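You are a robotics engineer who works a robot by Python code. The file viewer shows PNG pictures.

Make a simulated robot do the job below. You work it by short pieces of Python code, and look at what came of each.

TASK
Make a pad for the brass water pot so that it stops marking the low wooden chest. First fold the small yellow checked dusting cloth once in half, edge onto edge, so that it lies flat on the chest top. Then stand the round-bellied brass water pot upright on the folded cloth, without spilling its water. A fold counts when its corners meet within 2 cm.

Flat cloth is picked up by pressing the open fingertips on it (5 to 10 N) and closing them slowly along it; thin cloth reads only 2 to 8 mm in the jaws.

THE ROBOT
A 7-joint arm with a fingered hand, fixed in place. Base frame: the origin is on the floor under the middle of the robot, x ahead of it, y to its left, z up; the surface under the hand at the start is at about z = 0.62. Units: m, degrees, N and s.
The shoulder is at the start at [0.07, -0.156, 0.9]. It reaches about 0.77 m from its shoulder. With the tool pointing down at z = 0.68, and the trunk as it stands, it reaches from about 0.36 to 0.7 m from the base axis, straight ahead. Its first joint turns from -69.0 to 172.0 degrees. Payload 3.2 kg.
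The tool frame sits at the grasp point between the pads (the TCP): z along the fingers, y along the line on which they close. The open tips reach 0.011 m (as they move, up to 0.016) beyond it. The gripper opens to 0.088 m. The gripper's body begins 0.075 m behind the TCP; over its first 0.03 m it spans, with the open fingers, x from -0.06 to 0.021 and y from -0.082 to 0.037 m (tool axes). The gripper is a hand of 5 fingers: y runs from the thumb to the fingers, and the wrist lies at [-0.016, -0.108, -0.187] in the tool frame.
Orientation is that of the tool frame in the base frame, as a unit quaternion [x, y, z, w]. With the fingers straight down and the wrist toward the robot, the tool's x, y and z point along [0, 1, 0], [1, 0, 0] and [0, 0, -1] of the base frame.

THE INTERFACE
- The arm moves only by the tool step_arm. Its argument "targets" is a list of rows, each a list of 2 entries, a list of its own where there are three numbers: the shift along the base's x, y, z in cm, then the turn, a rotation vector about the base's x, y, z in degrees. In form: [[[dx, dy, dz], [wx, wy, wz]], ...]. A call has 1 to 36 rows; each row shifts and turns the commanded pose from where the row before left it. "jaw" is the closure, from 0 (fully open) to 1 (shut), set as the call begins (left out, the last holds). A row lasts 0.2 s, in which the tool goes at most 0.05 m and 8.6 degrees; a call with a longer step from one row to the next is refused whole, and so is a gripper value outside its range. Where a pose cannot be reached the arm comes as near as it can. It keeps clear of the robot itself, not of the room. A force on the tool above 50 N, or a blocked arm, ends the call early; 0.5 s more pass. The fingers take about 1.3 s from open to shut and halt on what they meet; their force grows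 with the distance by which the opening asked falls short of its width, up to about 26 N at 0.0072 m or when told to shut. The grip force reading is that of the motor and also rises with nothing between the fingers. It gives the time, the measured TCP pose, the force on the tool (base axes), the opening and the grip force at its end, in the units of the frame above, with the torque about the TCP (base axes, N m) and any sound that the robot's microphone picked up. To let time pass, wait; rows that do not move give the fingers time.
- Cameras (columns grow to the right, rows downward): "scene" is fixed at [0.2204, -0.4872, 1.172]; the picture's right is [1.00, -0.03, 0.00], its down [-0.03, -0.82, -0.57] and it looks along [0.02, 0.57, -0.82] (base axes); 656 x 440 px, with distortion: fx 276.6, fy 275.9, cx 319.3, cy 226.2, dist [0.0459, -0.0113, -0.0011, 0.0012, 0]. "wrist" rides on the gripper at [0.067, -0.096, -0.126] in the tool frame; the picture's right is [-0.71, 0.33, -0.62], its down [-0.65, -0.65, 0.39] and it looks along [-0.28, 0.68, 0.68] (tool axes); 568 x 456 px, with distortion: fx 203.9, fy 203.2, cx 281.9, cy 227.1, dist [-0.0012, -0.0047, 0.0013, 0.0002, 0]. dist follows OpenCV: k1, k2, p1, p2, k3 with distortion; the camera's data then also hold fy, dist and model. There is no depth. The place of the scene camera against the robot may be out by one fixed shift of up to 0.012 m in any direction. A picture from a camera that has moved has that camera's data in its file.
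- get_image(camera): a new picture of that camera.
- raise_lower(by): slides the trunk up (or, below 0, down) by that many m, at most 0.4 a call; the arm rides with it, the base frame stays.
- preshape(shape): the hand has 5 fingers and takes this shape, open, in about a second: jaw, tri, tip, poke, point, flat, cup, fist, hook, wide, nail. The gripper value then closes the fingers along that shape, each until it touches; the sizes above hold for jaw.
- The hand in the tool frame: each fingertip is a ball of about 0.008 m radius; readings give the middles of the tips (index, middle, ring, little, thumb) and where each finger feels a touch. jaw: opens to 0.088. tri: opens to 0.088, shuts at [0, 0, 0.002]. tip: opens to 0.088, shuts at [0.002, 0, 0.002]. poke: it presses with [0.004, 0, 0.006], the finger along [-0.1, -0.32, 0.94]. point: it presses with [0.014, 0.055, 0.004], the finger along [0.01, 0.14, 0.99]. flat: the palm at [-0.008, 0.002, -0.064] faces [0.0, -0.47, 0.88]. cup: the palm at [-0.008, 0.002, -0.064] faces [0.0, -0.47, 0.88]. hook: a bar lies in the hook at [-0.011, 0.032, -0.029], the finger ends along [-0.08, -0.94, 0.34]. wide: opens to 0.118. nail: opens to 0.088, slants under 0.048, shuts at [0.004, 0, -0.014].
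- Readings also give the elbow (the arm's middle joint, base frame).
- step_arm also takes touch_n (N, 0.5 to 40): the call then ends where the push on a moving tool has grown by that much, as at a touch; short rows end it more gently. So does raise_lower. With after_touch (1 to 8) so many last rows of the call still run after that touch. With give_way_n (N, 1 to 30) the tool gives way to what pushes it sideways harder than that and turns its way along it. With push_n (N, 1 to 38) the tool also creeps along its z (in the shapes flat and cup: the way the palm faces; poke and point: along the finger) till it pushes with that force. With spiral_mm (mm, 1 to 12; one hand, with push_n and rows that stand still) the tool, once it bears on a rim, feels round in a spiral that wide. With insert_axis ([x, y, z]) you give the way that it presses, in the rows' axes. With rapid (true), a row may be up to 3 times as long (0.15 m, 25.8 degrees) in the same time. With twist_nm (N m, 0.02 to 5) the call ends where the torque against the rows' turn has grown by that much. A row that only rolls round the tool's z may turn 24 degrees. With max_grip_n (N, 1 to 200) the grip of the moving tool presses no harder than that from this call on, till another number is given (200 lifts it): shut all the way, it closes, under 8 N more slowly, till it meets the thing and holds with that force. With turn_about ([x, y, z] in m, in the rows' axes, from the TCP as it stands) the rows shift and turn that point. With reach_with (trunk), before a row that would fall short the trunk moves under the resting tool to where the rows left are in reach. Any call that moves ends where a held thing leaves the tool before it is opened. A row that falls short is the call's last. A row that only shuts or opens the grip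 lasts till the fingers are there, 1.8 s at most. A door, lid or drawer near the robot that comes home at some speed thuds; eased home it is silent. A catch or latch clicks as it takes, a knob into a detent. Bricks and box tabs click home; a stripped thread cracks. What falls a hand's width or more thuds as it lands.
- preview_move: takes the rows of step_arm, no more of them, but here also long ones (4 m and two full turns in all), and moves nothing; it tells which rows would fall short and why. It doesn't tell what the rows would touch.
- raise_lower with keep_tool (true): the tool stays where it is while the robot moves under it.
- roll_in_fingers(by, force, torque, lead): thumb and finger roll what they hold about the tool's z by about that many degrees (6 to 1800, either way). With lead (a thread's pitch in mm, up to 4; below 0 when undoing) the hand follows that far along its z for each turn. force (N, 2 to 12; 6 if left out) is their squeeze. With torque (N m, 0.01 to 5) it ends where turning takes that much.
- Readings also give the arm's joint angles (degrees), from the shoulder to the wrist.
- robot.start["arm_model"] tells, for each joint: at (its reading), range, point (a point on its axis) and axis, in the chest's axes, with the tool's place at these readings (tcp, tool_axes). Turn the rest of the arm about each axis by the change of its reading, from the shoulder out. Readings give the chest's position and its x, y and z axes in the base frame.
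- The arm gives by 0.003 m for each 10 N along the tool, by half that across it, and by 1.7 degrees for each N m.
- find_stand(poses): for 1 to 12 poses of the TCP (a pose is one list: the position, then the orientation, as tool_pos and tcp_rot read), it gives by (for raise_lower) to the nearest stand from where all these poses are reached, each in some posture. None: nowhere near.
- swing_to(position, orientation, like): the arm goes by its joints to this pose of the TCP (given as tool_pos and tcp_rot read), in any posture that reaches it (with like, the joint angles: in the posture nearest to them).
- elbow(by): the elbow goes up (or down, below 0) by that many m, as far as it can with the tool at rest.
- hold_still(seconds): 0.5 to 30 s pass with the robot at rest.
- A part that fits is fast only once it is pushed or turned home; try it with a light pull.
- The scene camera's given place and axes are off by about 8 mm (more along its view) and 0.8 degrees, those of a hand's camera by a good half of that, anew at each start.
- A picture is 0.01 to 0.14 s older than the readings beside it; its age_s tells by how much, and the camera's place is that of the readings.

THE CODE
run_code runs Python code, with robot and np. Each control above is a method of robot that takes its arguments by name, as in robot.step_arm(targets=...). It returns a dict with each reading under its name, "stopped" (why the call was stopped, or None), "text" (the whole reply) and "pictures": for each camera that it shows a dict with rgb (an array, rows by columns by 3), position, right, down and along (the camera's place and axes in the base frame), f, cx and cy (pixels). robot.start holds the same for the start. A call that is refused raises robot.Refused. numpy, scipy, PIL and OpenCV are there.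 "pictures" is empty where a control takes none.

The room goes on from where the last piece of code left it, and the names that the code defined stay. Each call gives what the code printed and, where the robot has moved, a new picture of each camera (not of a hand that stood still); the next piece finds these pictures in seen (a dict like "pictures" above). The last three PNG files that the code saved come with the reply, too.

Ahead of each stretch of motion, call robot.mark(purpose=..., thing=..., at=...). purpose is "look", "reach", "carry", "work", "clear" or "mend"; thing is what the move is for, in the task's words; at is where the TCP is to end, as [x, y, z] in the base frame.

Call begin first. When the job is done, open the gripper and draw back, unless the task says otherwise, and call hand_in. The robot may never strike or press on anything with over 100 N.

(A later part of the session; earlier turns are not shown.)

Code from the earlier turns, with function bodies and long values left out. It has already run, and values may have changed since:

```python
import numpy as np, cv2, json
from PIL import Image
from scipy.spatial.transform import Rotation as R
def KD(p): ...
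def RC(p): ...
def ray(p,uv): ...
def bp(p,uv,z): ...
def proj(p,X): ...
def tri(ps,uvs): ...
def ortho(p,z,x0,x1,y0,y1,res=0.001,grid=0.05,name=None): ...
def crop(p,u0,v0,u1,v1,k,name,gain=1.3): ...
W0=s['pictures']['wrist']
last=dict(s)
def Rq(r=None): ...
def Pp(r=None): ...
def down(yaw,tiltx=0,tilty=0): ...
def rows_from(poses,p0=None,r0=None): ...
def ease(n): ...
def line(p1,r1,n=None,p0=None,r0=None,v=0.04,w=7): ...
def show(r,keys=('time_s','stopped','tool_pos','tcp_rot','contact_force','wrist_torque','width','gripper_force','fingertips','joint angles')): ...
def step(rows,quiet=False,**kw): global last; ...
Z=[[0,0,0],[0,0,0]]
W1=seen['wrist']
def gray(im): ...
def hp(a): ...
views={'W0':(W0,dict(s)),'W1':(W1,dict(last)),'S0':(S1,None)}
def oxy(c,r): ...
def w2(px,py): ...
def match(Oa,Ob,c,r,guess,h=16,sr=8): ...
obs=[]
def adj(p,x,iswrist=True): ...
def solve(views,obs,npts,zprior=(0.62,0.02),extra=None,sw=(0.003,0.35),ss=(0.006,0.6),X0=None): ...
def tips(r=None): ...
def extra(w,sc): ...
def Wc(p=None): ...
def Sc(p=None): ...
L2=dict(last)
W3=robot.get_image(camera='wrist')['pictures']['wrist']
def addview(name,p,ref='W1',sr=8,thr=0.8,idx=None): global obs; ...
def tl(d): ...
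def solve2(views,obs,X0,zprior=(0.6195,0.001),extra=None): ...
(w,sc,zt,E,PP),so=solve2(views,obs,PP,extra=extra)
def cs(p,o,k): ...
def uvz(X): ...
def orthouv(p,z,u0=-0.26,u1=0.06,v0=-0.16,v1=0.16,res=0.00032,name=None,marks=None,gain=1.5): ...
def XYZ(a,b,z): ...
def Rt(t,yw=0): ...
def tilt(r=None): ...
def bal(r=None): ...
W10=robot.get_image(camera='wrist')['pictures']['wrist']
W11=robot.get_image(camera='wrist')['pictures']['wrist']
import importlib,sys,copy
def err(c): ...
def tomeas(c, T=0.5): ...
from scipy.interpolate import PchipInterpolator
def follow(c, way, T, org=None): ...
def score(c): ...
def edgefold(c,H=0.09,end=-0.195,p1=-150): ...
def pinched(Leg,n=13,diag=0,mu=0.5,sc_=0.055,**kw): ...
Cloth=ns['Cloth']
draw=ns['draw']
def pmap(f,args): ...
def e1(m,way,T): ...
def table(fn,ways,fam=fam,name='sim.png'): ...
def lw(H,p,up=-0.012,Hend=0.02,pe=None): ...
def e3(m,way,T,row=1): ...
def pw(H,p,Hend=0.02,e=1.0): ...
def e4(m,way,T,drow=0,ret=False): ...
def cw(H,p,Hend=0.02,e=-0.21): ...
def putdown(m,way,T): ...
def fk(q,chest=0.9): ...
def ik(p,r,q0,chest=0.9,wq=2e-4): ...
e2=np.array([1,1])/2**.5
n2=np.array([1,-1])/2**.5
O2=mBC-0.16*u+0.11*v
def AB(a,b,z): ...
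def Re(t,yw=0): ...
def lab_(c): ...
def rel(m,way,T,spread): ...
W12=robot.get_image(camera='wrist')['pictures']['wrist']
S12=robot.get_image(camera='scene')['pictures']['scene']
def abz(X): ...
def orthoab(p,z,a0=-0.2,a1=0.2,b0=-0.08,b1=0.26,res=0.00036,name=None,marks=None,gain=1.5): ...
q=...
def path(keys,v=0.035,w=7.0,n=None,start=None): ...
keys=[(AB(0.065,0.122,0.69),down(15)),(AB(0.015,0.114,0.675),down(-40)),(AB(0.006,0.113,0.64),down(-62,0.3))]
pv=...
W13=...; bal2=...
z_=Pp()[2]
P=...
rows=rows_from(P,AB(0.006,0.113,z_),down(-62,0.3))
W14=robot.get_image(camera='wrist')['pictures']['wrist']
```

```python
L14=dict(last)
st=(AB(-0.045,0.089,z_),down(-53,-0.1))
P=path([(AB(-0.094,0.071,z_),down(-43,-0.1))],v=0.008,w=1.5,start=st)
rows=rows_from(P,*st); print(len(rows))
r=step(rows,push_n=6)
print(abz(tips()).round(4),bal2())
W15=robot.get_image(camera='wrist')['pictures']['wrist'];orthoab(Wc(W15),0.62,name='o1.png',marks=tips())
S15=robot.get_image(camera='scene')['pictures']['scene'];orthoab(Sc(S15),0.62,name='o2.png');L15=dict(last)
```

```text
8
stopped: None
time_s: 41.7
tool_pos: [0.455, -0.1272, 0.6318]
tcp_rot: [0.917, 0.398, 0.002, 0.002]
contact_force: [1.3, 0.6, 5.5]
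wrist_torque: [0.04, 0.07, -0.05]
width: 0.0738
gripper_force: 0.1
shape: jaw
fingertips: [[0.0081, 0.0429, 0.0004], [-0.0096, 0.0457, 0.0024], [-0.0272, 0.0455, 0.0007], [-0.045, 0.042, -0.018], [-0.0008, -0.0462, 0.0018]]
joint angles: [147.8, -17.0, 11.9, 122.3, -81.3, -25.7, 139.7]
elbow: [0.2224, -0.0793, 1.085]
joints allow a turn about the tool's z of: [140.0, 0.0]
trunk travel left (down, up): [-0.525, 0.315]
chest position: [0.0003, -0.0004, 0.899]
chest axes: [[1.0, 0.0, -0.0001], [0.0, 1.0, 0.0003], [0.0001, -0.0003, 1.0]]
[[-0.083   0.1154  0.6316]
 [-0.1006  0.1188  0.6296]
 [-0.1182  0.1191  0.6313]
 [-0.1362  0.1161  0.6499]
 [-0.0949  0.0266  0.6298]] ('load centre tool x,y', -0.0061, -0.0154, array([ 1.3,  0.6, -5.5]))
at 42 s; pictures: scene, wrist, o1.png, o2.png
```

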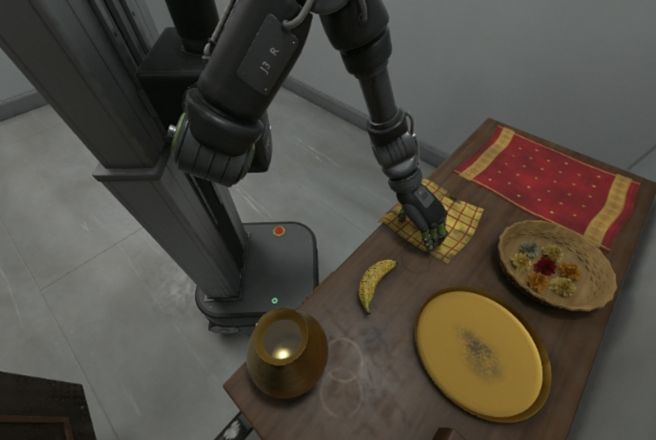

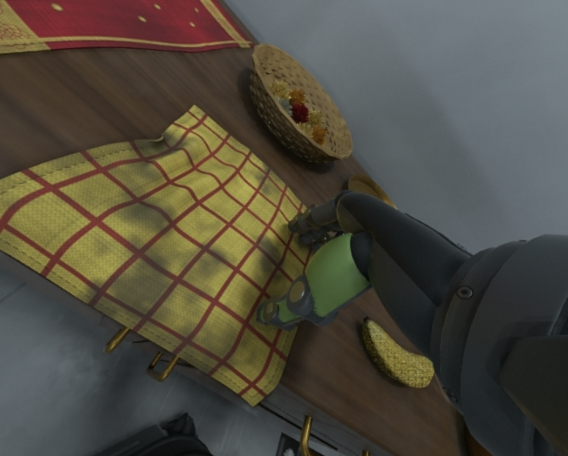

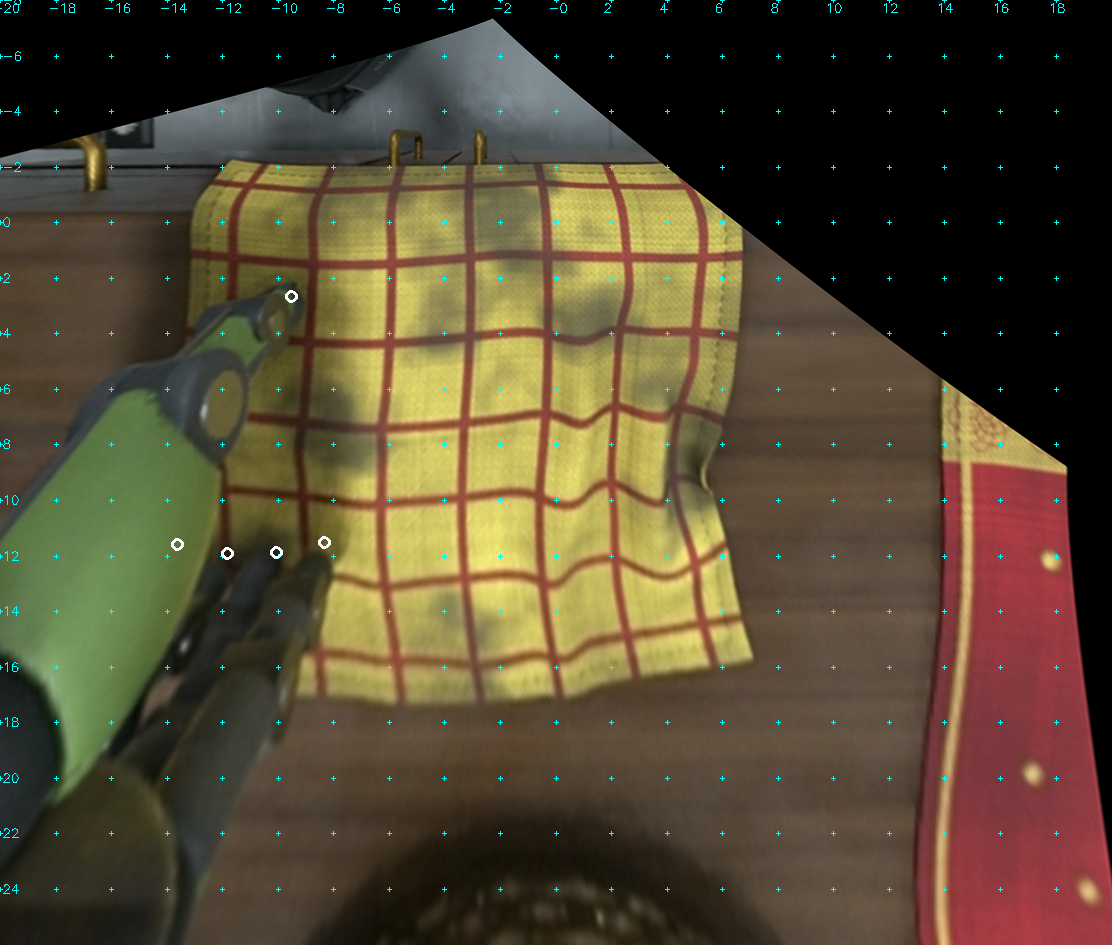

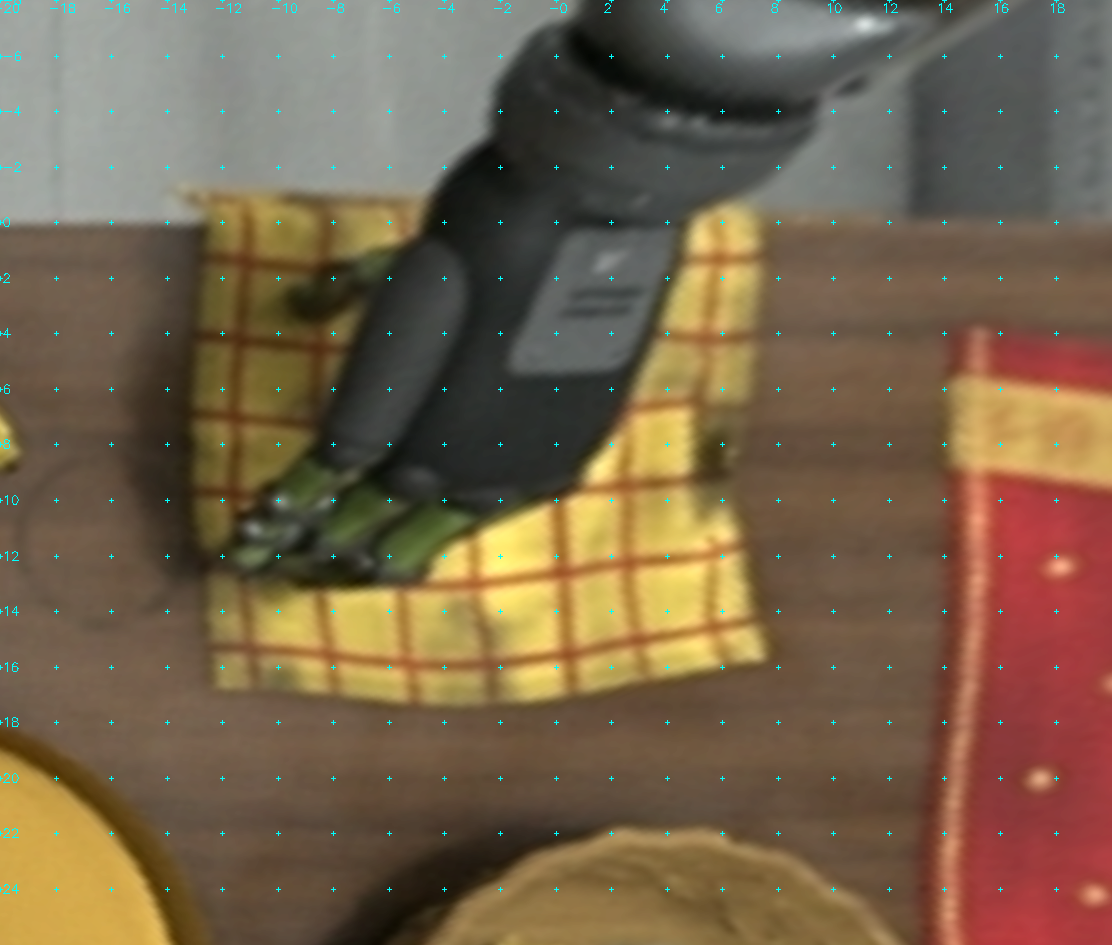

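```python
# refine the wrist mount with the new heading: red dots and the front edge
def o2ab(px,py,a0=-0.2,b0=-0.08,res=0.00036): return a0+px*res,b0+py*res
crop(W15,90,90,250,230,6,'c.png',1.9)
crop(W15,0,220,330,456,3.5,'c2.png',1.9)
cam=Wc(W15); print('cam',abz(cam['position']))
# hem depth from the sideways shift of the lines
for (pt,ph) in (((233,258),(266,163)),((314,264),(329,166)),((391,264),(399,166)),((549,255),(538,163)),((627,257),(607,163))):
    a1,b1=o2ab(*pt);a2,b2=o2ab(*ph);ca,cb,cz=abz(cam['position'])[0]
    k=(a1-ca)/(a2-ca); print(round(a1,3),'droop',round((cz-0.62)*(k-1),4),'b',round(cb+(b2-cb)*k,4))
# thumb joints in the tool frame
def toolray(p,L,uv,x):
    d=Rq(L).inv().apply(ray(p,[uv])[0]); o=Rq(L).inv().apply(p['position']-Pp(L)); return o+d*(x-o[0])/d[0]
print('jaw.15',[toolray(cam,L15,q,x).round(4) for q,x in (((272,312),0.008),((297,291),0.012),((260,318),0.0))])
print('jaw.6',[toolray(Wc(W3),L2,q,x).round(4) for q,x in (((275.5,288),0.008),((297.5,284),0.012))])
print('shut',[toolray(Wc(W10),L2,q,x).round(4) for q,x in (((286,257),0.008),((303,253),0.012))])
# heavy elastica overhang
from scipy.integrate import solve_bvp
def overhang(l,L):
    c=Cloth(n=21,Leg=L,c=12,diag=2,mu=.6,edge=lambda x:x[:,0]<=-l+1e-4); c.run(0.7); X=c.x.reshape(21,21,3)[:,10]
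    return round(X[0,0]+l,4),round(X[0,2],4),round(np.degrees(np.arctan2(X[1,2]-X[0,2],X[0,0]-X[1,0])))
for L in (0.012,0.015,0.018): print(L,[overhang(l,L) for l in (0.0202,0.0303)])
```

```text
cam [[-0.02245687 -0.03401068  0.76349789]]
-0.116 droop 0.0208 b -0.0195
-0.087 droop 0.0131 b -0.019
-0.059 droop 0.0122 b -0.0191
-0.002 droop 0.0352 b -0.0182
0.026 droop 0.0252 b -0.0191
jaw.15 [array([ 0.008 , -0.0531, -0.0197]), array([ 0.012 , -0.0456, -0.0444]), array([ 0.    , -0.0501,  0.0071])]
jaw.6 [array([ 0.008 , -0.0319, -0.0134]), array([ 0.012 , -0.0384, -0.0434])]
shut [array([ 0.008 , -0.0228, -0.0198]), array([ 0.012 , -0.0328, -0.0463])]
0.012 [(np.float64(0.009), np.float64(-0.018), 68), (np.float64(0.007), np.float64(-0.0292), 83)]
0.015 [(np.float64(0.0138), np.float64(-0.0146), 51), (np.float64(0.0088), np.float64(-0.0286), 82)]
0.018 [(np.float64(0.0157), np.float64(-0.0125), 42), (np.float64(0.0132), np.float64(-0.0267), 73)]
at 42 s; pictures: c.png, c2.png
```

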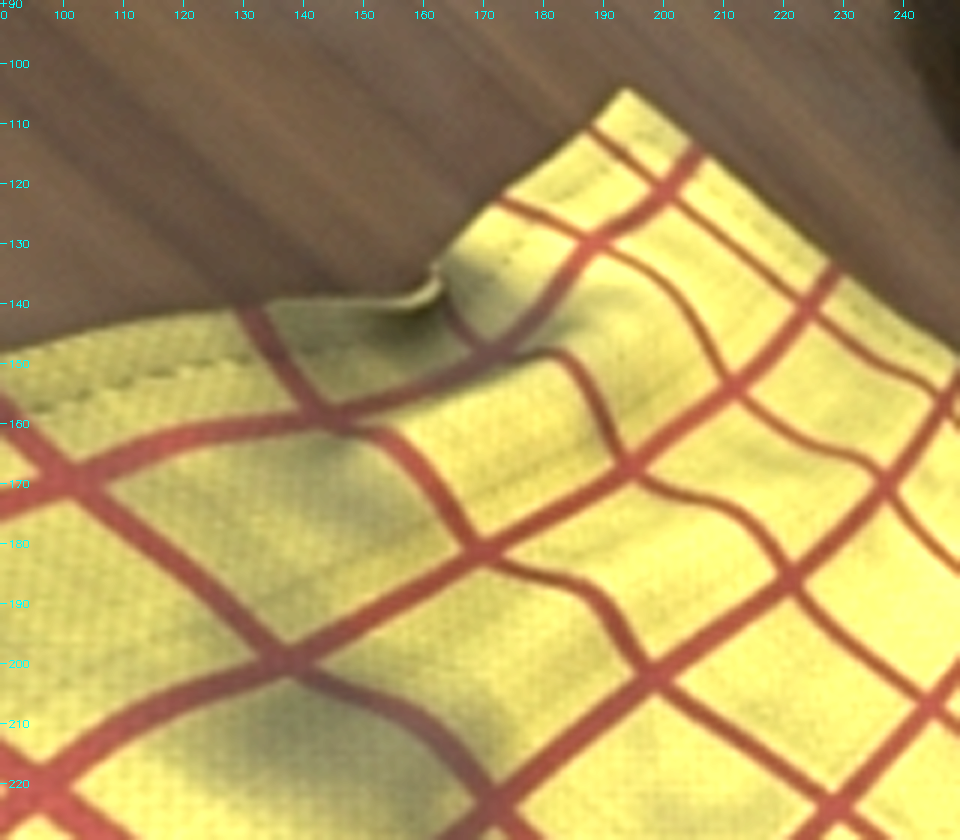

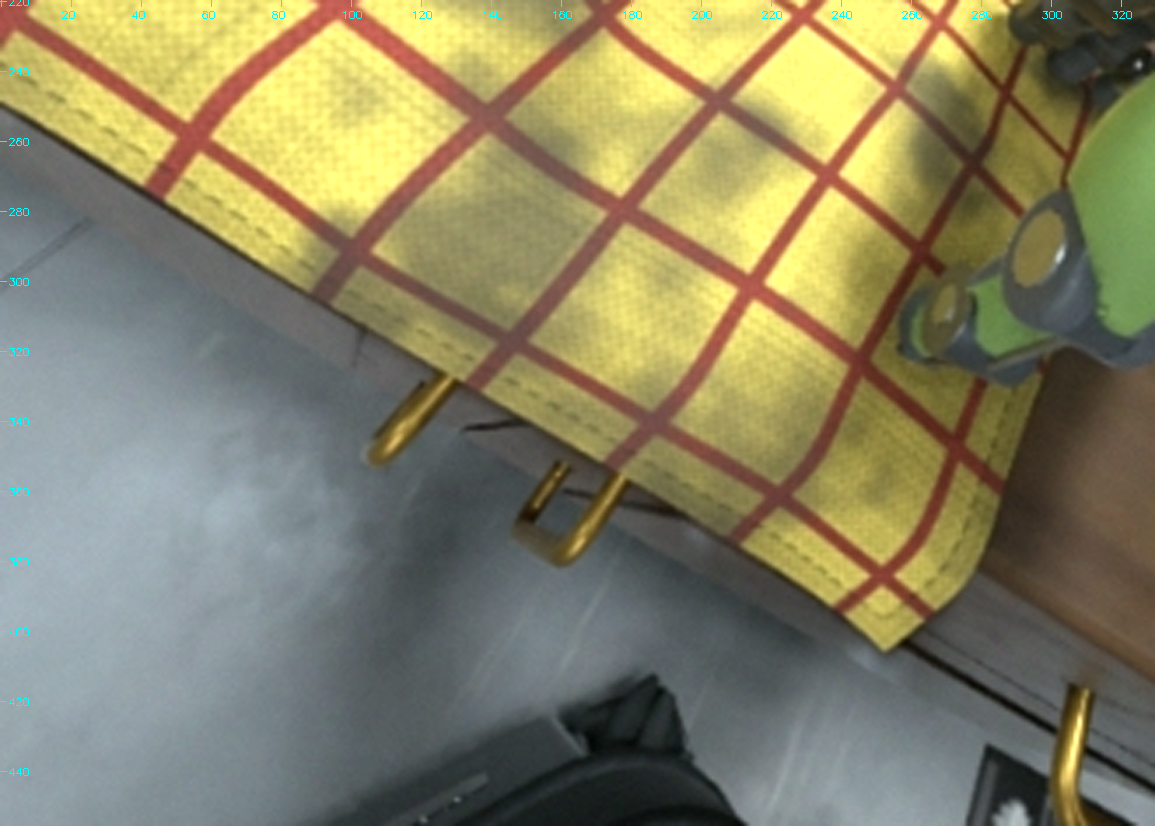

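```python
def blob(p,uv,rad):
    im=p['rgb'].astype(float); g=im[...,1]-0.25*im[...,0]
    u0,v0=uv
    for _ in range(3):
        ys,xs=np.mgrid[int(round(v0))-rad:int(round(v0))+rad+1,int(round(u0))-rad:int(round(u0))+rad+1]
        if ys.min()<0 or xs.min()<0 or ys.max()>=g.shape[0] or xs.max()>=g.shape[1]: return None
        q=g[ys,xs]; med=np.median(q); 
        if q.max()-med<12 or med>25: return None
        wt=np.clip(q-med-0.4*(q.max()-med),0,None); u0=(xs*wt).sum()/wt.sum(); v0=(ys*wt).sum()/wt.sum()
    return np.array([u0,v0])
# dots of the red cloth from the first hand picture
Wa=Wc(W0); O_=ortho(Wa,0.62,0.62,0.95,-0.2,0.2,res=0.001,grid=0).astype(float); g_=cv2.GaussianBlur(O_[...,1],(0,0),1.5); bg=cv2.medianBlur(O_[...,1].astype(np.uint8),21).astype(float)
from scipy.ndimage import maximum_filter,minimum_filter
pk=(g_==maximum_filter(g_,15))&(g_-bg>35)&(bg<55)&(O_[...,0]>100)
dots=[]
for r_,c_ in zip(*np.nonzero(pk)):
    ring=[O_[int(np.clip(r_+10*np.sin(t),0,O_.shape[0]-1)),int(np.clip(c_+10*np.cos(t),0,O_.shape[1]-1)),1] for t in np.linspace(0,6.28,16)]
    if max(ring)<70: dots.append((0.62+c_*0.001,0.2-r_*0.001))
print(len(dots))
keep=[o for o in obs if o[0]<34 and o[1] in('W0','W1','S0')]
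views2={k:views[k] for k in ('W0','W1','S0')}
for k,p in (('W12',W12),('W11',W11),('W13',W13),('W14',W14),('W15',W15)): views2[k]=(p,None)
X0=list(PP[:34]); cnt={}
for d in dots:
    oo=[]
    for k,(p,_) in views2.items():
        cam=Wc(p) if k[0]=='W' else Sc(S15); pic=p if k[0]=='W' else S15
        X=np.r_[d,0.62]
        if k in('W13','W14','W15'): X=X+np.r_[-0.006*e2-0.002*n2,0]
        dist=np.linalg.norm(X-cam['position']); rad=int(np.clip(0.009*cam['f']/dist,3,11))
        if ((X-cam['position'])@cam['along'])<0.05: continue
        uv=proj(cam,X)[0]; b=blob(pic,uv,rad)
        if b is not None and np.linalg.norm(bp(cam,[b],0.62)[0]-X)<0.007: oo.append((len(X0),k,b))
    if len(oo)>=3:
        keep+=oo; X0.append(d)
        for o_ in oo: cnt[o_[1]]=cnt.get(o_[1],0)+1
print(cnt)
(w,sc,zt2,E,PP2),so=solve2(views2,keep,X0,extra=extra,zprior=(0.620,0.001))
print('w',w[:3].round(4),np.degrees(w[3:]).round(2),'sc',sc[:3].round(4),np.degrees(sc[3:]).round(2),'z',zt2,so.cost,np.abs(so.fun).max(),so.fun[-20:].round(1))
print(E[:,:3].round(4),np.degrees(E[:,3:]).round(2))
Image.fromarray(np.vstack([orthoab(c_,0.619,b0=-0.05,b1=0.13,a0=-0.2,a1=0.22,res=0.0005) for c_ in (Wc(W15),Wc(W12),Sc(S15))])).save('o1.png')
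```

```text
29
{'W0': 20, 'W1': 14, 'S0': 20, 'W12': 12, 'W11': 12, 'W13': 9, 'W14': 6, 'W15': 4}
w [-0.0038 -0.0029 -0.0123] [-0.36 -0.01  0.62] sc [-0.0043  0.0058  0.0028] [ 0.27 -0.47  0.14] z 0.6203236511954212 28.21223376725092 4.104944499294131 [-0.   0.4  0.5  1.   0.9 -0.   0.9  0.5  0.6  0.6  1.1 -1.2  0.1 -0.1
  0.5 -0.6 -0.5  0.2  0.1  0.3]
[[ 0.0007 -0.0007  0.    ]
 [-0.0002  0.0005 -0.0001]
 [-0.0006  0.0006 -0.0004]
 [ 0.0001  0.0003  0.0001]
 [-0.001  -0.0015 -0.0011]
 [ 0.0003 -0.0004 -0.0001]
 [-0.0001 -0.0001  0.0005]] [[ 0.12  0.05 -0.  ]
 [-0.1  -0.01  0.06]
 [-0.04  0.03  0.02]
 [-0.1   0.04  0.04]
 [ 0.02 -0.19  0.08]
 [ 0.12  0.02  0.06]
 [-0.01  0.01 -0.05]]
at 42 s; pictures: o1.png
```

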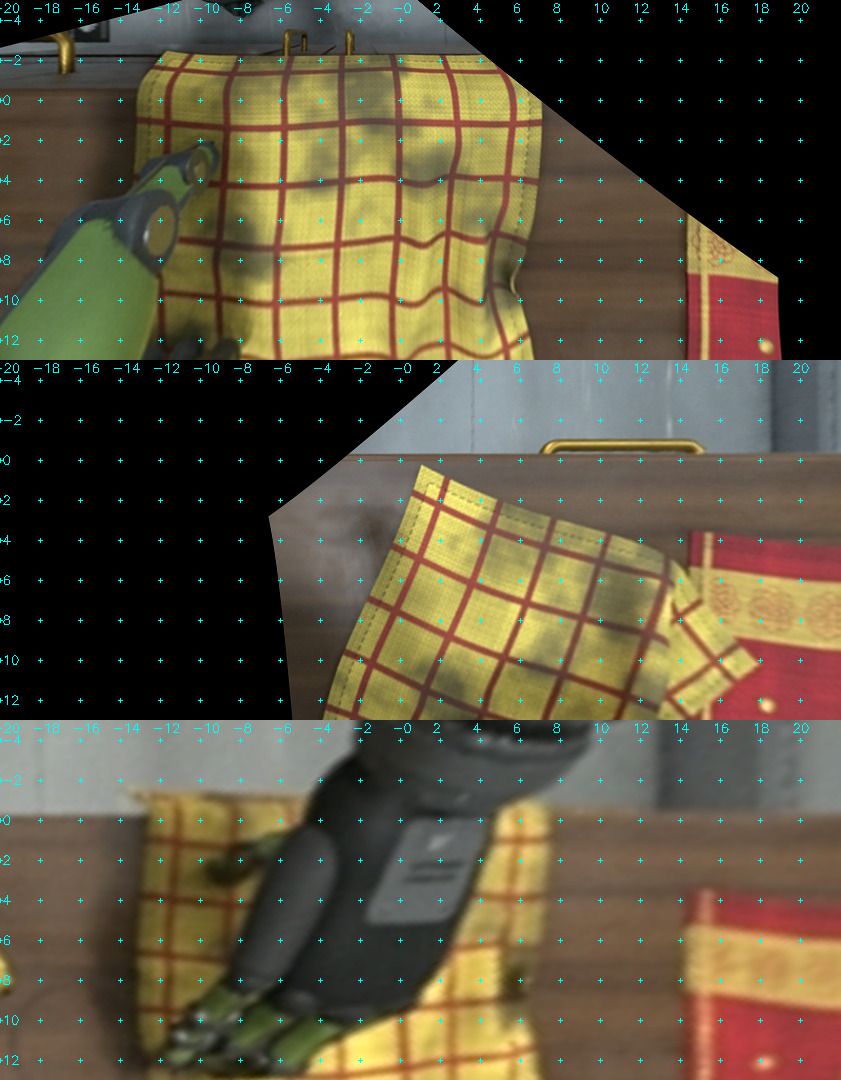

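```python
be=-0.004
fam2=[dict(n=11,Leg=0.018,c=7,diag=2,mu=.4,mus=.5),dict(n=13,Leg=0.018,c=8,diag=1,mu=.4,mus=.5),dict(n=15,Leg=0.018,c=9,diag=2,mu=.35,mus=.35),dict(n=17,Leg=0.019,c=10,diag=0,mu=.45,mus=.6),dict(n=15,Leg=0.015,c=9,diag=1,mu=.5,mus=.4)]
_st={}
def start5(m):
    k=str(m)
    if k not in _st:
        c=Cloth(**m,edge=_edge); c.run(0.5); n=c.n;j=n//2;h=c.h
        ids=np.array([j,j-1,j+1,n+j,n+j+1]); c.pin=ids; p0=c.x[ids].copy(); M=c.M[ids]
        pc=np.array([-0.023,0,0.019]); d=np.array([np.cos(np.pi/4),0,np.sin(np.pi/4)])
        p1=pc+(0.013-M[:,0:1])*d+M[:,1:2]*np.array([0,1,0])
        c.run(0.6,lambda t:p0+(p1-p0)*t+np.array([0.008,0,0])*np.sin(np.pi*t)); _st[k]=c
    return copy.deepcopy(_st[k])
def _edge(x): return x[:,0]<=-0.021
def e5(m,way,T):
    c=start5(m); follow(c,way,T); c.run(0.6); k=c.corners()
    lab=score(c)+f" s{-(k['A'][0]+k['D'][0])*50-20.2:.0f}"
    return lab,draw(c.x,c.T,size=200,sc=600,cen=(-0.15,0,0),views=((0,65),),label=lab)
def fw(H,p,pe=-105,Hend=0.02,e=-0.19,early=0.0): return [(-0.023,0,0.019,-45,0),(-0.03+early,0,(0.019+H)/2+0.004,-45+(p+45)*.35,0),(-0.05+early,0,H*0.95,-45+(p+45)*.75,0),(-0.09,0,H,p,0),(-0.145,0,(H+Hend)/2+0.005,(p+pe)/2,0),(e,0,Hend,pe,0)]
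ways={'H3 p60':(fw(.03,-60),1.8),'H3 p90':(fw(.03,-90),1.8),'H4 p70':(fw(.04,-70),1.8),'H4 p100':(fw(.04,-100),1.8),'H5.5 p70':(fw(.055,-70),1.8),'H5.5 p100':(fw(.055,-100),1.8)}
table(e5,ways,fam=fam2)
```

```text
H3 p60 ['BA 4.1 CD 4.1 h 0.3 s4', 'BA 0.3 CD 0.2 h 0.6 s1', 'BA 0.3 CD 0.3 h 0.3 s1', 'BA 0.3 CD 0.3 h 0.3 s0', 'BA 0.3 CD 0.3 h 0.3 s0']
H3 p90 ['BA 4.1 CD 4.1 h 0.3 s4', 'BA 0.3 CD 0.3 h 0.3 s1', 'BA 2.9 CD 2.9 h 0.3 s3', 'BA 0.3 CD 0.3 h 0.3 s1', 'BA 0.3 CD 0.3 h 0.3 s0']
H4 p70 ['BA 1.4 CD 2.1 h 1.9 s3', 'BA 0.3 CD 0.3 h 0.3 s1', 'BA 0.3 CD 0.3 h 0.3 s1', 'BA 0.3 CD 0.3 h 0.3 s0', 'BA 0.3 CD 0.3 h 0.3 s0']
H4 p100 ['BA 4.1 CD 4.1 h 0.3 s4', 'BA 0.3 CD 0.3 h 0.3 s1', 'BA 2.9 CD 2.9 h 0.3 s3', 'BA 0.3 CD 0.3 h 0.3 s1', 'BA 0.3 CD 0.3 h 0.3 s0']
H5.5 p70 ['BA 14.6 CD 4.1 h 0.6 s4', 'BA 0.3 CD 0.3 h 0.3 s1', 'BA 0.3 CD 0.3 h 0.3 s1', 'BA 0.3 CD 0.3 h 0.3 s0', 'BA 0.3 CD 0.3 h 0.3 s0']
H5.5 p100 ['BA 0.3 CD 0.3 h 0.3 s0', 'BA 0.3 CD 0.3 h 0.3 s1', 'BA 2.9 CD 2.9 h 0.3 s3', 'BA 0.3 CD 0.3 h 0.3 s0', 'BA 0.3 CD 0.3 h 0.3 s0']
90
at 42 s; pictures: sim.png
```

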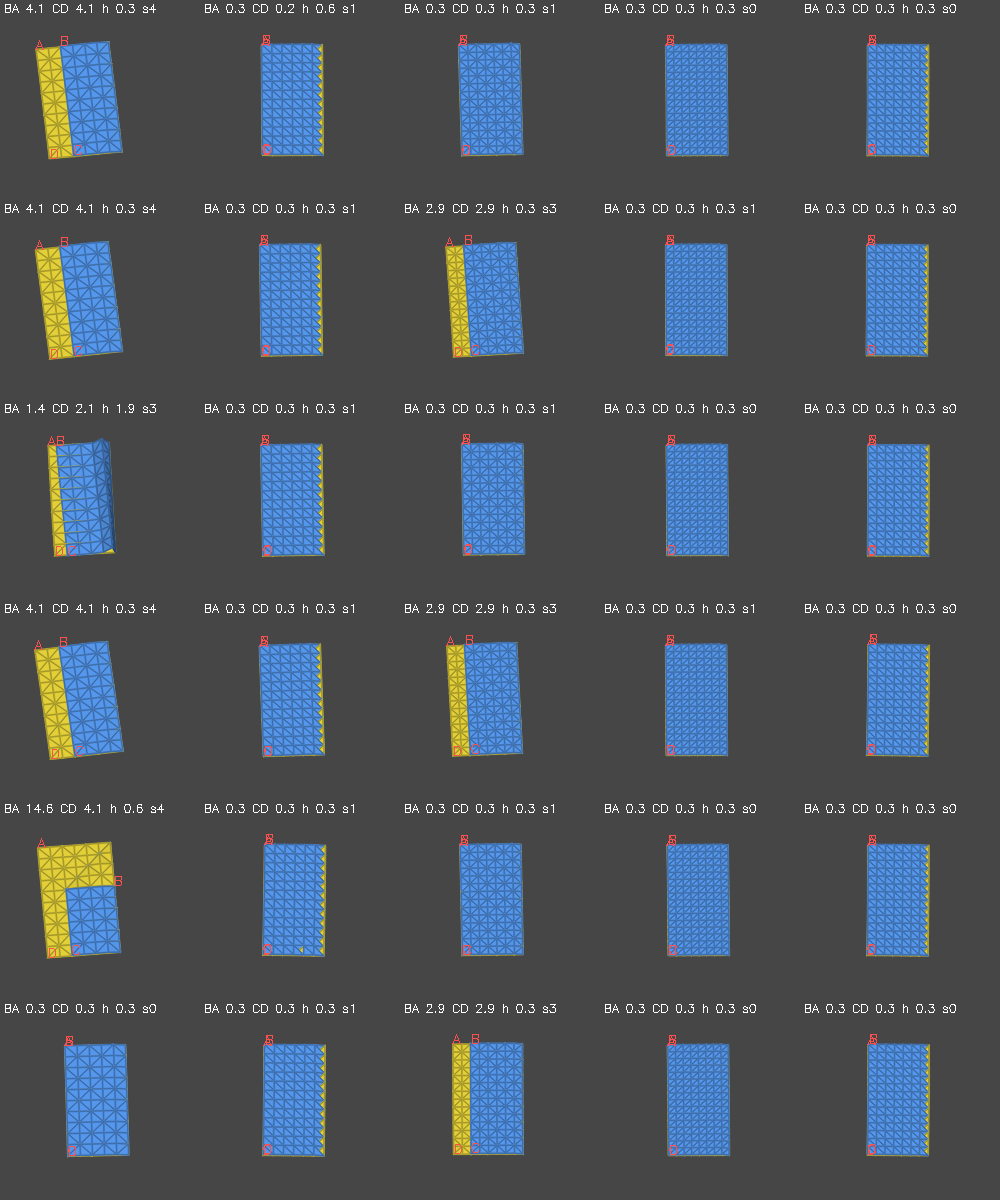

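```python
ZT=0.6195
def thumbpose(a,b,z,t,half,yw=0,ry=0):
    r_=Re(t,yw)*R.from_euler('y',ry,degrees=True); return (AB(a,be+b,ZT+z)-r_.apply([0,-half,0.0025]),r_)
a0=-0.028
st=(AB(-0.094,0.078,0.632),down(-43,-0.1))
for ry in (0,10):
    keys=[(AB(-0.088,0.066,0.66),down(-43,-5)),thumbpose(-0.05,-0.025,0.03,27,0.034,ry=ry*.6),thumbpose(a0,-0.045,-0.008,42,0.034,ry=ry),thumbpose(a0,-0.034,-0.028,45,0.034,ry=ry)]
    P=path(keys,v=0.025,w=5,start=st)
    rest=[thumbpose(a0,-0.011,-0.028,45,0.034,ry=ry),thumbpose(a0,-0.017,0.0,45,0.034,ry=ry),thumbpose(a0,-0.003,0.012,45,0.034,ry=ry),(AB(a0,0.0,0.64),Re(45)),(AB(a0,0.03,0.665),Re(25)),(AB(a0,0.07,0.668),Re(15)),(AB(a0,0.165,0.64),Re(-12))]
    print(ry,len(P),robot.preview_move(targets=rows_from([st]+P+rest))['text'])
    q=np.array(last['joint angles'])
    for p,r_ in (P[3::3]+rest):
        q,e=ik(p,r_,q); print(abz(p+r_.apply([0,-0.034,0.0025])).round(3),abz(p+r_.apply([-0.01,0.034,0.0035])).round(3),q.round(0),round(e,3))
```

```text
0 11 every row is in reach
fingertips at the last pose, as now bent (base frame): [[0.601, -0.17, 0.626], [0.589, -0.184, 0.624], [0.577, -0.197, 0.626], [0.566, -0.21, 0.645], [0.533, -0.115, 0.644]]
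[[-0.074  0.005  0.654]] [[-0.082  0.071  0.67 ]] [153. -23.  26. 124. -81. -44. 151.] 0.0
[[-0.044 -0.035  0.646]] [[-0.054  0.024  0.679]] [136. -23.  39. 114. -89. -80. 161.] 0.0
[[-0.028 -0.043  0.598]] [[-0.038  0.007  0.645]] [ 106.  -23.   37.   98. -106. -107.  164.] 0.0
[[-0.028 -0.015  0.592]] [[-0.038  0.034  0.639]] [ 105.  -21.   33.   97. -109. -105.  164.] 0.0
[[-0.028 -0.021  0.62 ]] [[-0.038  0.028  0.667]] [ 110.  -20.   37.  101. -108. -106.  163.] 0.0
[[-0.028 -0.007  0.632]] [[-0.038  0.042  0.679]] [ 113.  -17.   37.  103. -108. -105.  161.] 0.0
[[-0.028 -0.022  0.614]] [[-0.038  0.027  0.662]] [ 109.  -20.   36.  100. -108. -106.  163.] 0.0
[[-0.028  0.     0.648]] [[-0.038  0.062  0.676]] [ 122.    0.   43.  111. -108.  -90.  151.] 0.0
[[-0.028  0.038  0.657]] [[-0.038  0.104  0.673]] [ 125.   12.   41.  110. -108.  -79.  140.] 0.0
[[-0.028  0.131  0.645]] [[-0.038  0.198  0.63 ]] [114.  31.  45.  86. -92. -63.  98.] 0.0
10 11 every row is in reach
fingertips at the last pose, as now bent (base frame): [[0.601, -0.171, 0.626], [0.589, -0.184, 0.624], [0.577, -0.197, 0.626], [0.566, -0.21, 0.645], [0.533, -0.115, 0.644]]
[[-0.074  0.005  0.654]] [[-0.082  0.071  0.67 ]] [154. -23.  26. 126. -85. -42. 155.] 0.0
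[[-0.044 -0.035  0.646]] [[-0.054  0.024  0.678]] [137. -23.  38. 119. -95. -77. 170.] 0.0
[[-0.028 -0.043  0.599]] [[-0.037  0.008  0.644]] [ 104.  -17.   37.  105. -118. -110.  172.] 0.001
[[-0.028 -0.015  0.592]] [[-0.038  0.035  0.638]] [ 104.  -16.   34.  104. -121. -107.  172.] 0.0
[[-0.028 -0.021  0.62 ]] [[-0.038  0.029  0.666]] [ 109.  -14.   37.  109. -120. -109.  170.] 0.0
[[-0.028 -0.007  0.632]] [[-0.038  0.043  0.678]] [ 112.  -12.   37.  111. -120. -107.  169.] 0.0
[[-0.028 -0.022  0.614]] [[-0.038  0.027  0.662]] [ 106.  -16.   39.  100. -113. -111.  161.] 0.0
[[-0.028  0.     0.648]] [[-0.038  0.062  0.676]] [ 118.    5.   46.  111. -112.  -95.  149.] 0.0
[[-0.028  0.038  0.657]] [[-0.038  0.104  0.673]] [ 121.   16.   45.  110. -112.  -84.  138.] 0.0
[[-0.028  0.131  0.645]] [[-0.038  0.198  0.63 ]] [111.  34.  50.  86. -96. -66.  98.] 0.0
at 42 s; pictures: scene, wrist
```

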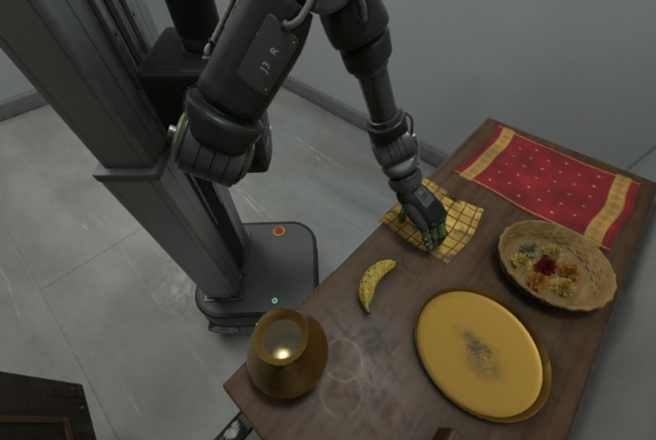

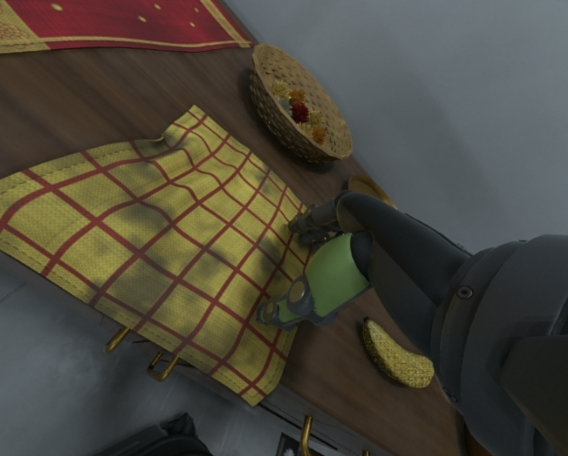

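```python
def sh(a,b,z): d=a*e2+b*n2; return [[float(d[0]*100),float(d[1]*100),float(z*100)],[0,0,0]]
robot.mark(purpose='mend',thing='yellow checked dusting cloth',at=[float(x) for x in AB(-0.094,0.078,0.632)])
r=step([sh(0,0.002,0),sh(0,0.003,0),sh(0,0.002,0)],push_n=6,quiet=True); print(abz(Pp()),r['stopped'])
gp=thumbpose(a0,-0.011,-0.028,45,0.034)
robot.mark(purpose='reach',thing='hem of the yellow checked dusting cloth',at=[float(x) for x in gp[0]])
r=step([sh(0,0,0.007),sh(0.002,-0.002,0.012)],quiet=True); print(abz(Pp()),r['stopped'])
keys=[(AB(-0.084,0.058,0.668),down(-43,-8)),thumbpose(-0.05,-0.028,0.03,27,0.034),thumbpose(a0,-0.047,-0.006,42,0.034),thumbpose(a0,-0.036,-0.027,45,0.034)]
P=path(keys,v=0.022,w=4.5)
r=step(rows_from(P),jaw=0.42)
print(abz(tips()).round(4),abz(P[-1][0]),abz(Pp()))
W16=robot.get_image(camera='wrist')['pictures']['wrist'];L16=dict(last)
crop(W16,140,160,400,420,4,'c.png',2.0)
S16=robot.get_image(camera='scene')['pictures']['scene'];crop(S16,360,160,500,280,7,'c2.png',1.6)
```

```text
[[-0.09391333  0.07777352  0.6306    ]] None
[[-0.091792   0.0776321  0.6477   ]] None
stopped: None
time_s: 49.2
tool_pos: [0.4371, -0.0166, 0.6165]
tcp_rot: [0.853, 0.356, 0.144, 0.353]
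contact_force: [0.0, 0.2, -0.3]
wrist_torque: [0.03, 0.0, -0.01]
width: 0.0514
gripper_force: 0.1
shape: jaw
fingertips: [[0.0086, 0.0328, 0.0036], [-0.01, 0.0344, 0.0024], [-0.0276, 0.0346, 0.0004], [-0.045, 0.0343, -0.0144], [0.0009, -0.0334, 0.0027]]
joint angles: [102.0, -20.0, 38.0, 96.8, -111.3, -111.2, 162.7]
elbow: [0.2964, -0.0552, 0.9219]
joints allow a turn about the tool's z of: [10.0, -120.0]
trunk travel left (down, up): [-0.525, 0.315]
chest position: [0.0008, -0.0004, 0.8956]
chest axes: [[1.0, 0.0, -0.0006], [0.0, 1.0, 0.0003], [0.0006, -0.0003, 1.0]]
[[-0.0182  0.0077  0.637 ]
 [-0.0368  0.008   0.6391]
 [-0.0544  0.0068  0.6408]
 [-0.0718 -0.0038  0.6511]
 [-0.0263 -0.0399  0.591 ]] [[-0.028      -0.01772614  0.6183094 ]] [[-0.02702102 -0.01811016  0.6165    ]]
at 49 s; pictures: scene, wrist, c.png, c2.png
```

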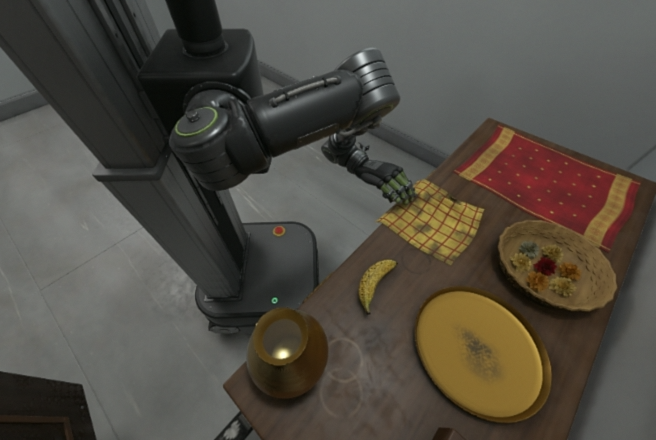

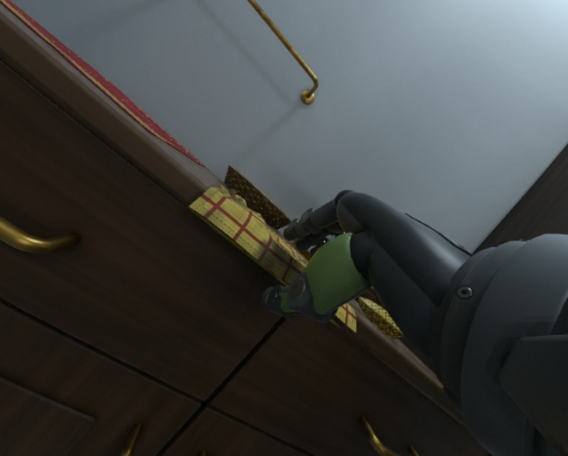

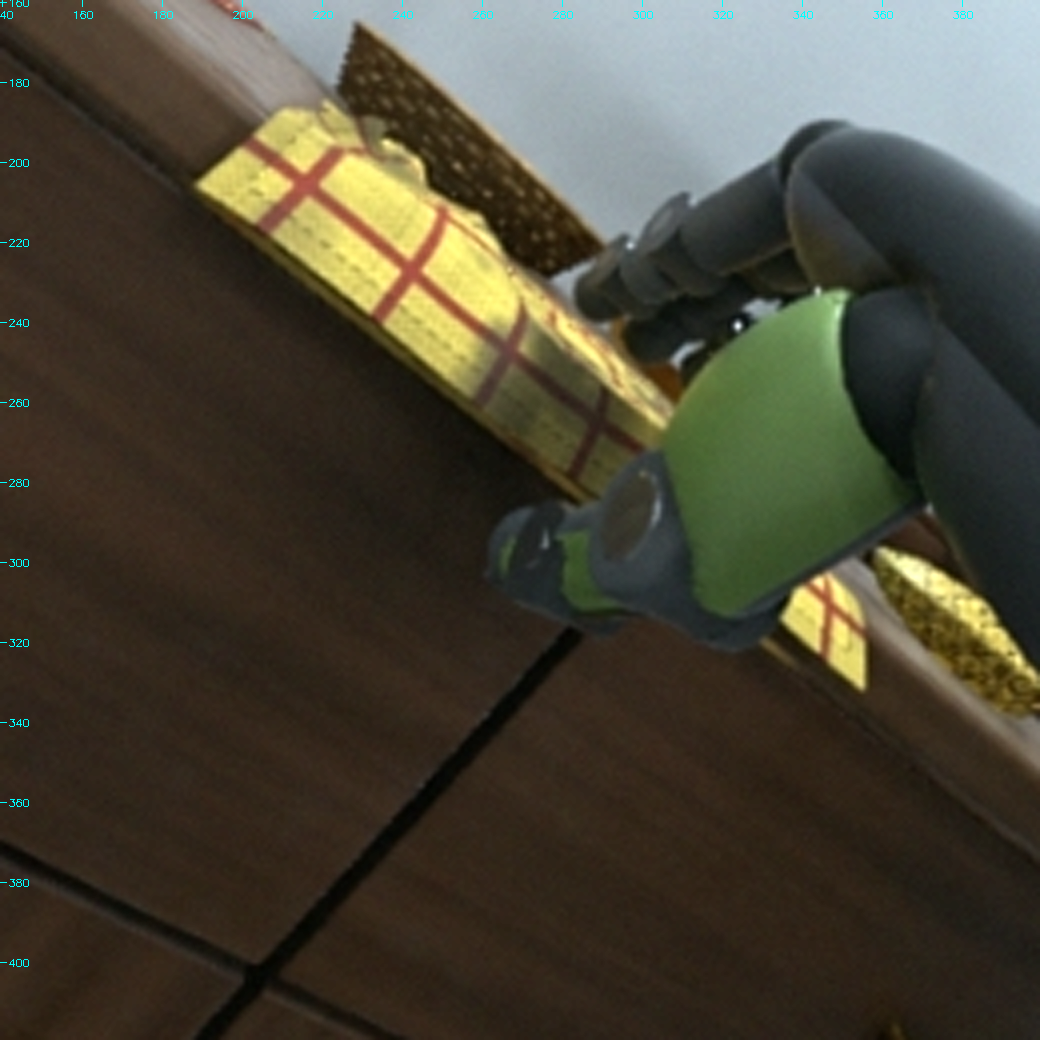

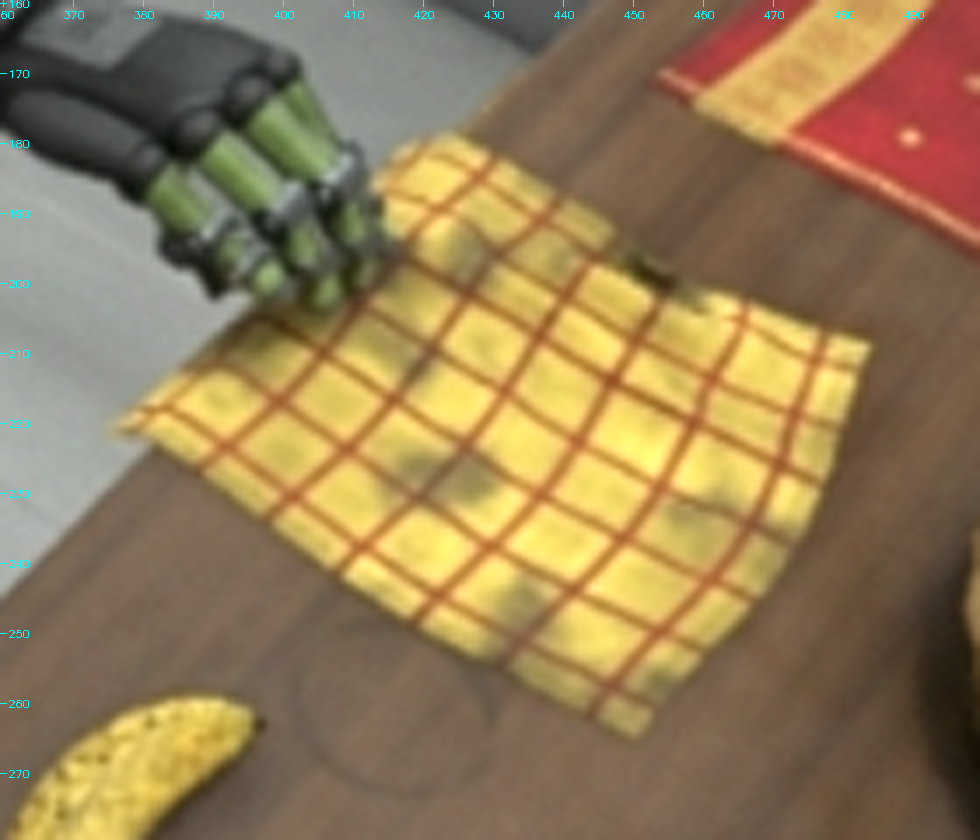

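```python
cam=Wc(W16); co=abz(cam['position'])[0]; print('cam',co)
def rayab(cam,uv):
    d=ray(cam,[uv])[0]; return np.array([d[:2]@e2,d[:2]@n2,d[2]])
def atb(cam,uv,b):
    o=abz(cam['position'])[0]; d=rayab(cam,uv); return o+d*(b-o[1])/d[1]
H={'B':(194,184),'l1':(263,231),'l2':(378,318),'l3':(478,403),'l4':(572,482),'l7':(826,656),'A':(866,689)}
for b in (-0.016,-0.02,-0.024):
    print(b,{k:atb(cam,cs(q,(140,160),4),b).round(4)[[0,2]].tolist() for k,q in H.items()})
print('A tri',abz(tri([cam,Sc(S16)],[cs(H['A'],(140,160),4),cs((106,430),(360,160),7)])[0]).round(4))
for nm,q in (('top edge',(150,40)),('top edge',(235,122)),('board bottom',(100,117)),('top edge r',(960,700)),('bottom r',(900,742))): print(nm,atb(cam,cs(q,(140,160),4),be).round(4))
print('thumb px',proj(cam,tips()).round(1))
orthoab(Sc(S16),0.62,name='o2.png',marks=tips())
```

```text
cam [ 0.04774223 -0.18639858  0.63879141]
-0.016 {'B': [0.0663, 0.6017], 'l1': [0.0509, 0.603], 'l2': [0.0221, 0.6039], 'l3': [-0.0068, 0.6031], 'l4': [-0.0364, 0.6025], 'l7': [-0.1233, 0.6085], 'A': [-0.1404, 0.6084]}
-0.02 {'B': [0.0659, 0.6026], 'l1': [0.0508, 0.6038], 'l2': [0.0227, 0.6047], 'l3': [-0.0055, 0.6039], 'l4': [-0.0344, 0.6033], 'l7': [-0.1193, 0.6092], 'A': [-0.136, 0.6092]}
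-0.024 {'B': [0.0654, 0.6035], 'l1': [0.0508, 0.6047], 'l2': [0.0233, 0.6055], 'l3': [-0.0043, 0.6048], 'l4': [-0.0325, 0.6042], 'l7': [-0.1153, 0.6099], 'A': [-0.1315, 0.6099]}
A tri [[-0.1314 -0.0224  0.61  ]]
top edge [ 0.0918 -0.004   0.6162]
top edge [ 0.0698 -0.004   0.6145]
board bottom [ 0.0892 -0.004   0.5978]
top edge r [-0.1824 -0.004   0.6213]
bottom r [-0.1762 -0.004   0.6006]
thumb px [[287.8 233.9]
 [301.8 243.8]
 [314.7 253.3]
 [336.6 259.4]
 [270.  296.7]]
at 49 s; pictures: o2.png
```

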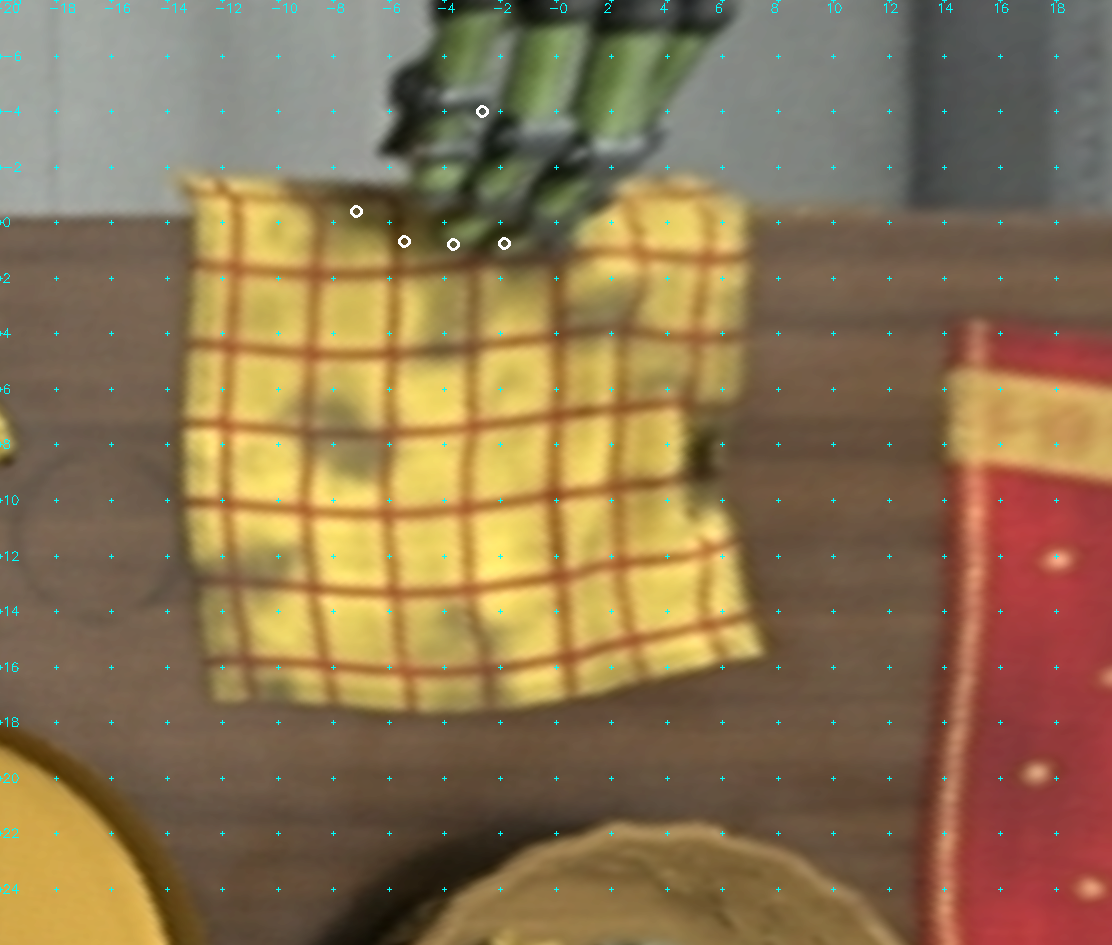

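```python
def TP(b,z): return thumbpose(a0,b,z,45,0.0334)
P=path([TP(-0.028,-0.031),TP(-0.0115,-0.031)],v=0.005,w=2)
r=step(rows_from(P),touch_n=3,quiet=True); print(r['stopped'],abz(tips()[4]).round(4),r['contact_force'])
W17=robot.get_image(camera='wrist')['pictures']['wrist']
tb=abz(tips()[4])[0]; tb0=min(tb[1]-be,-0.0115) if r['stopped'] is None else tb[1]-be-0.001
P=path([TP(tb0,-0.025),TP(tb0-0.002,-0.016),TP(tb0-0.005,-0.007),TP(tb0-0.0055,0.002)],v=0.005,w=2)
r=step(rows_from(P)); print(abz(tips()).round(4))
W18=robot.get_image(camera='wrist')['pictures']['wrist']
crop(W17,170,170,380,350,4,'c0.png',2.0);crop(W18,170,170,380,350,5,'c.png',2.0)
S18=robot.get_image(camera='scene')['pictures']['scene'];crop(S18,360,160,500,280,7,'c2.png',1.6)
```

```text
None [[-0.0266 -0.0155  0.5884]] [0.1, -0.3, -0.3]
stopped: None
time_s: 52.7
tool_pos: [0.4498, -0.0309, 0.6479]
tcp_rot: [0.854, 0.351, 0.147, 0.356]
contact_force: [0.6, -0.5, -0.7]
wrist_torque: [0.01, 0.01, 0.0]
width: 0.0514
gripper_force: 0.0
shape: jaw
fingertips: [[0.0086, 0.0328, 0.0036], [-0.01, 0.0344, 0.0024], [-0.0276, 0.0346, 0.0004], [-0.045, 0.0343, -0.0144], [0.0009, -0.0334, 0.0027]]
joint angles: [107.5, -15.9, 39.5, 101.2, -111.8, -110.7, 161.1]
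elbow: [0.3025, -0.0712, 0.95]
joints allow a turn about the tool's z of: [10.0, -130.0]
trunk travel left (down, up): [-0.525, 0.315]
chest position: [0.0014, 0.0003, 0.9017]
chest axes: [[1.0, 0.0, -0.0006], [0.0, 1.0, 0.0003], [0.0006, -0.0003, 1.0]]
[[-0.0197  0.0267  0.6687]
 [-0.0383  0.0268  0.6706]
 [-0.0559  0.0255  0.6722]
 [-0.0733  0.0147  0.6824]
 [-0.0271 -0.0206  0.6223]]
at 53 s; pictures: scene, wrist, c0.png, c.png, c2.png
```

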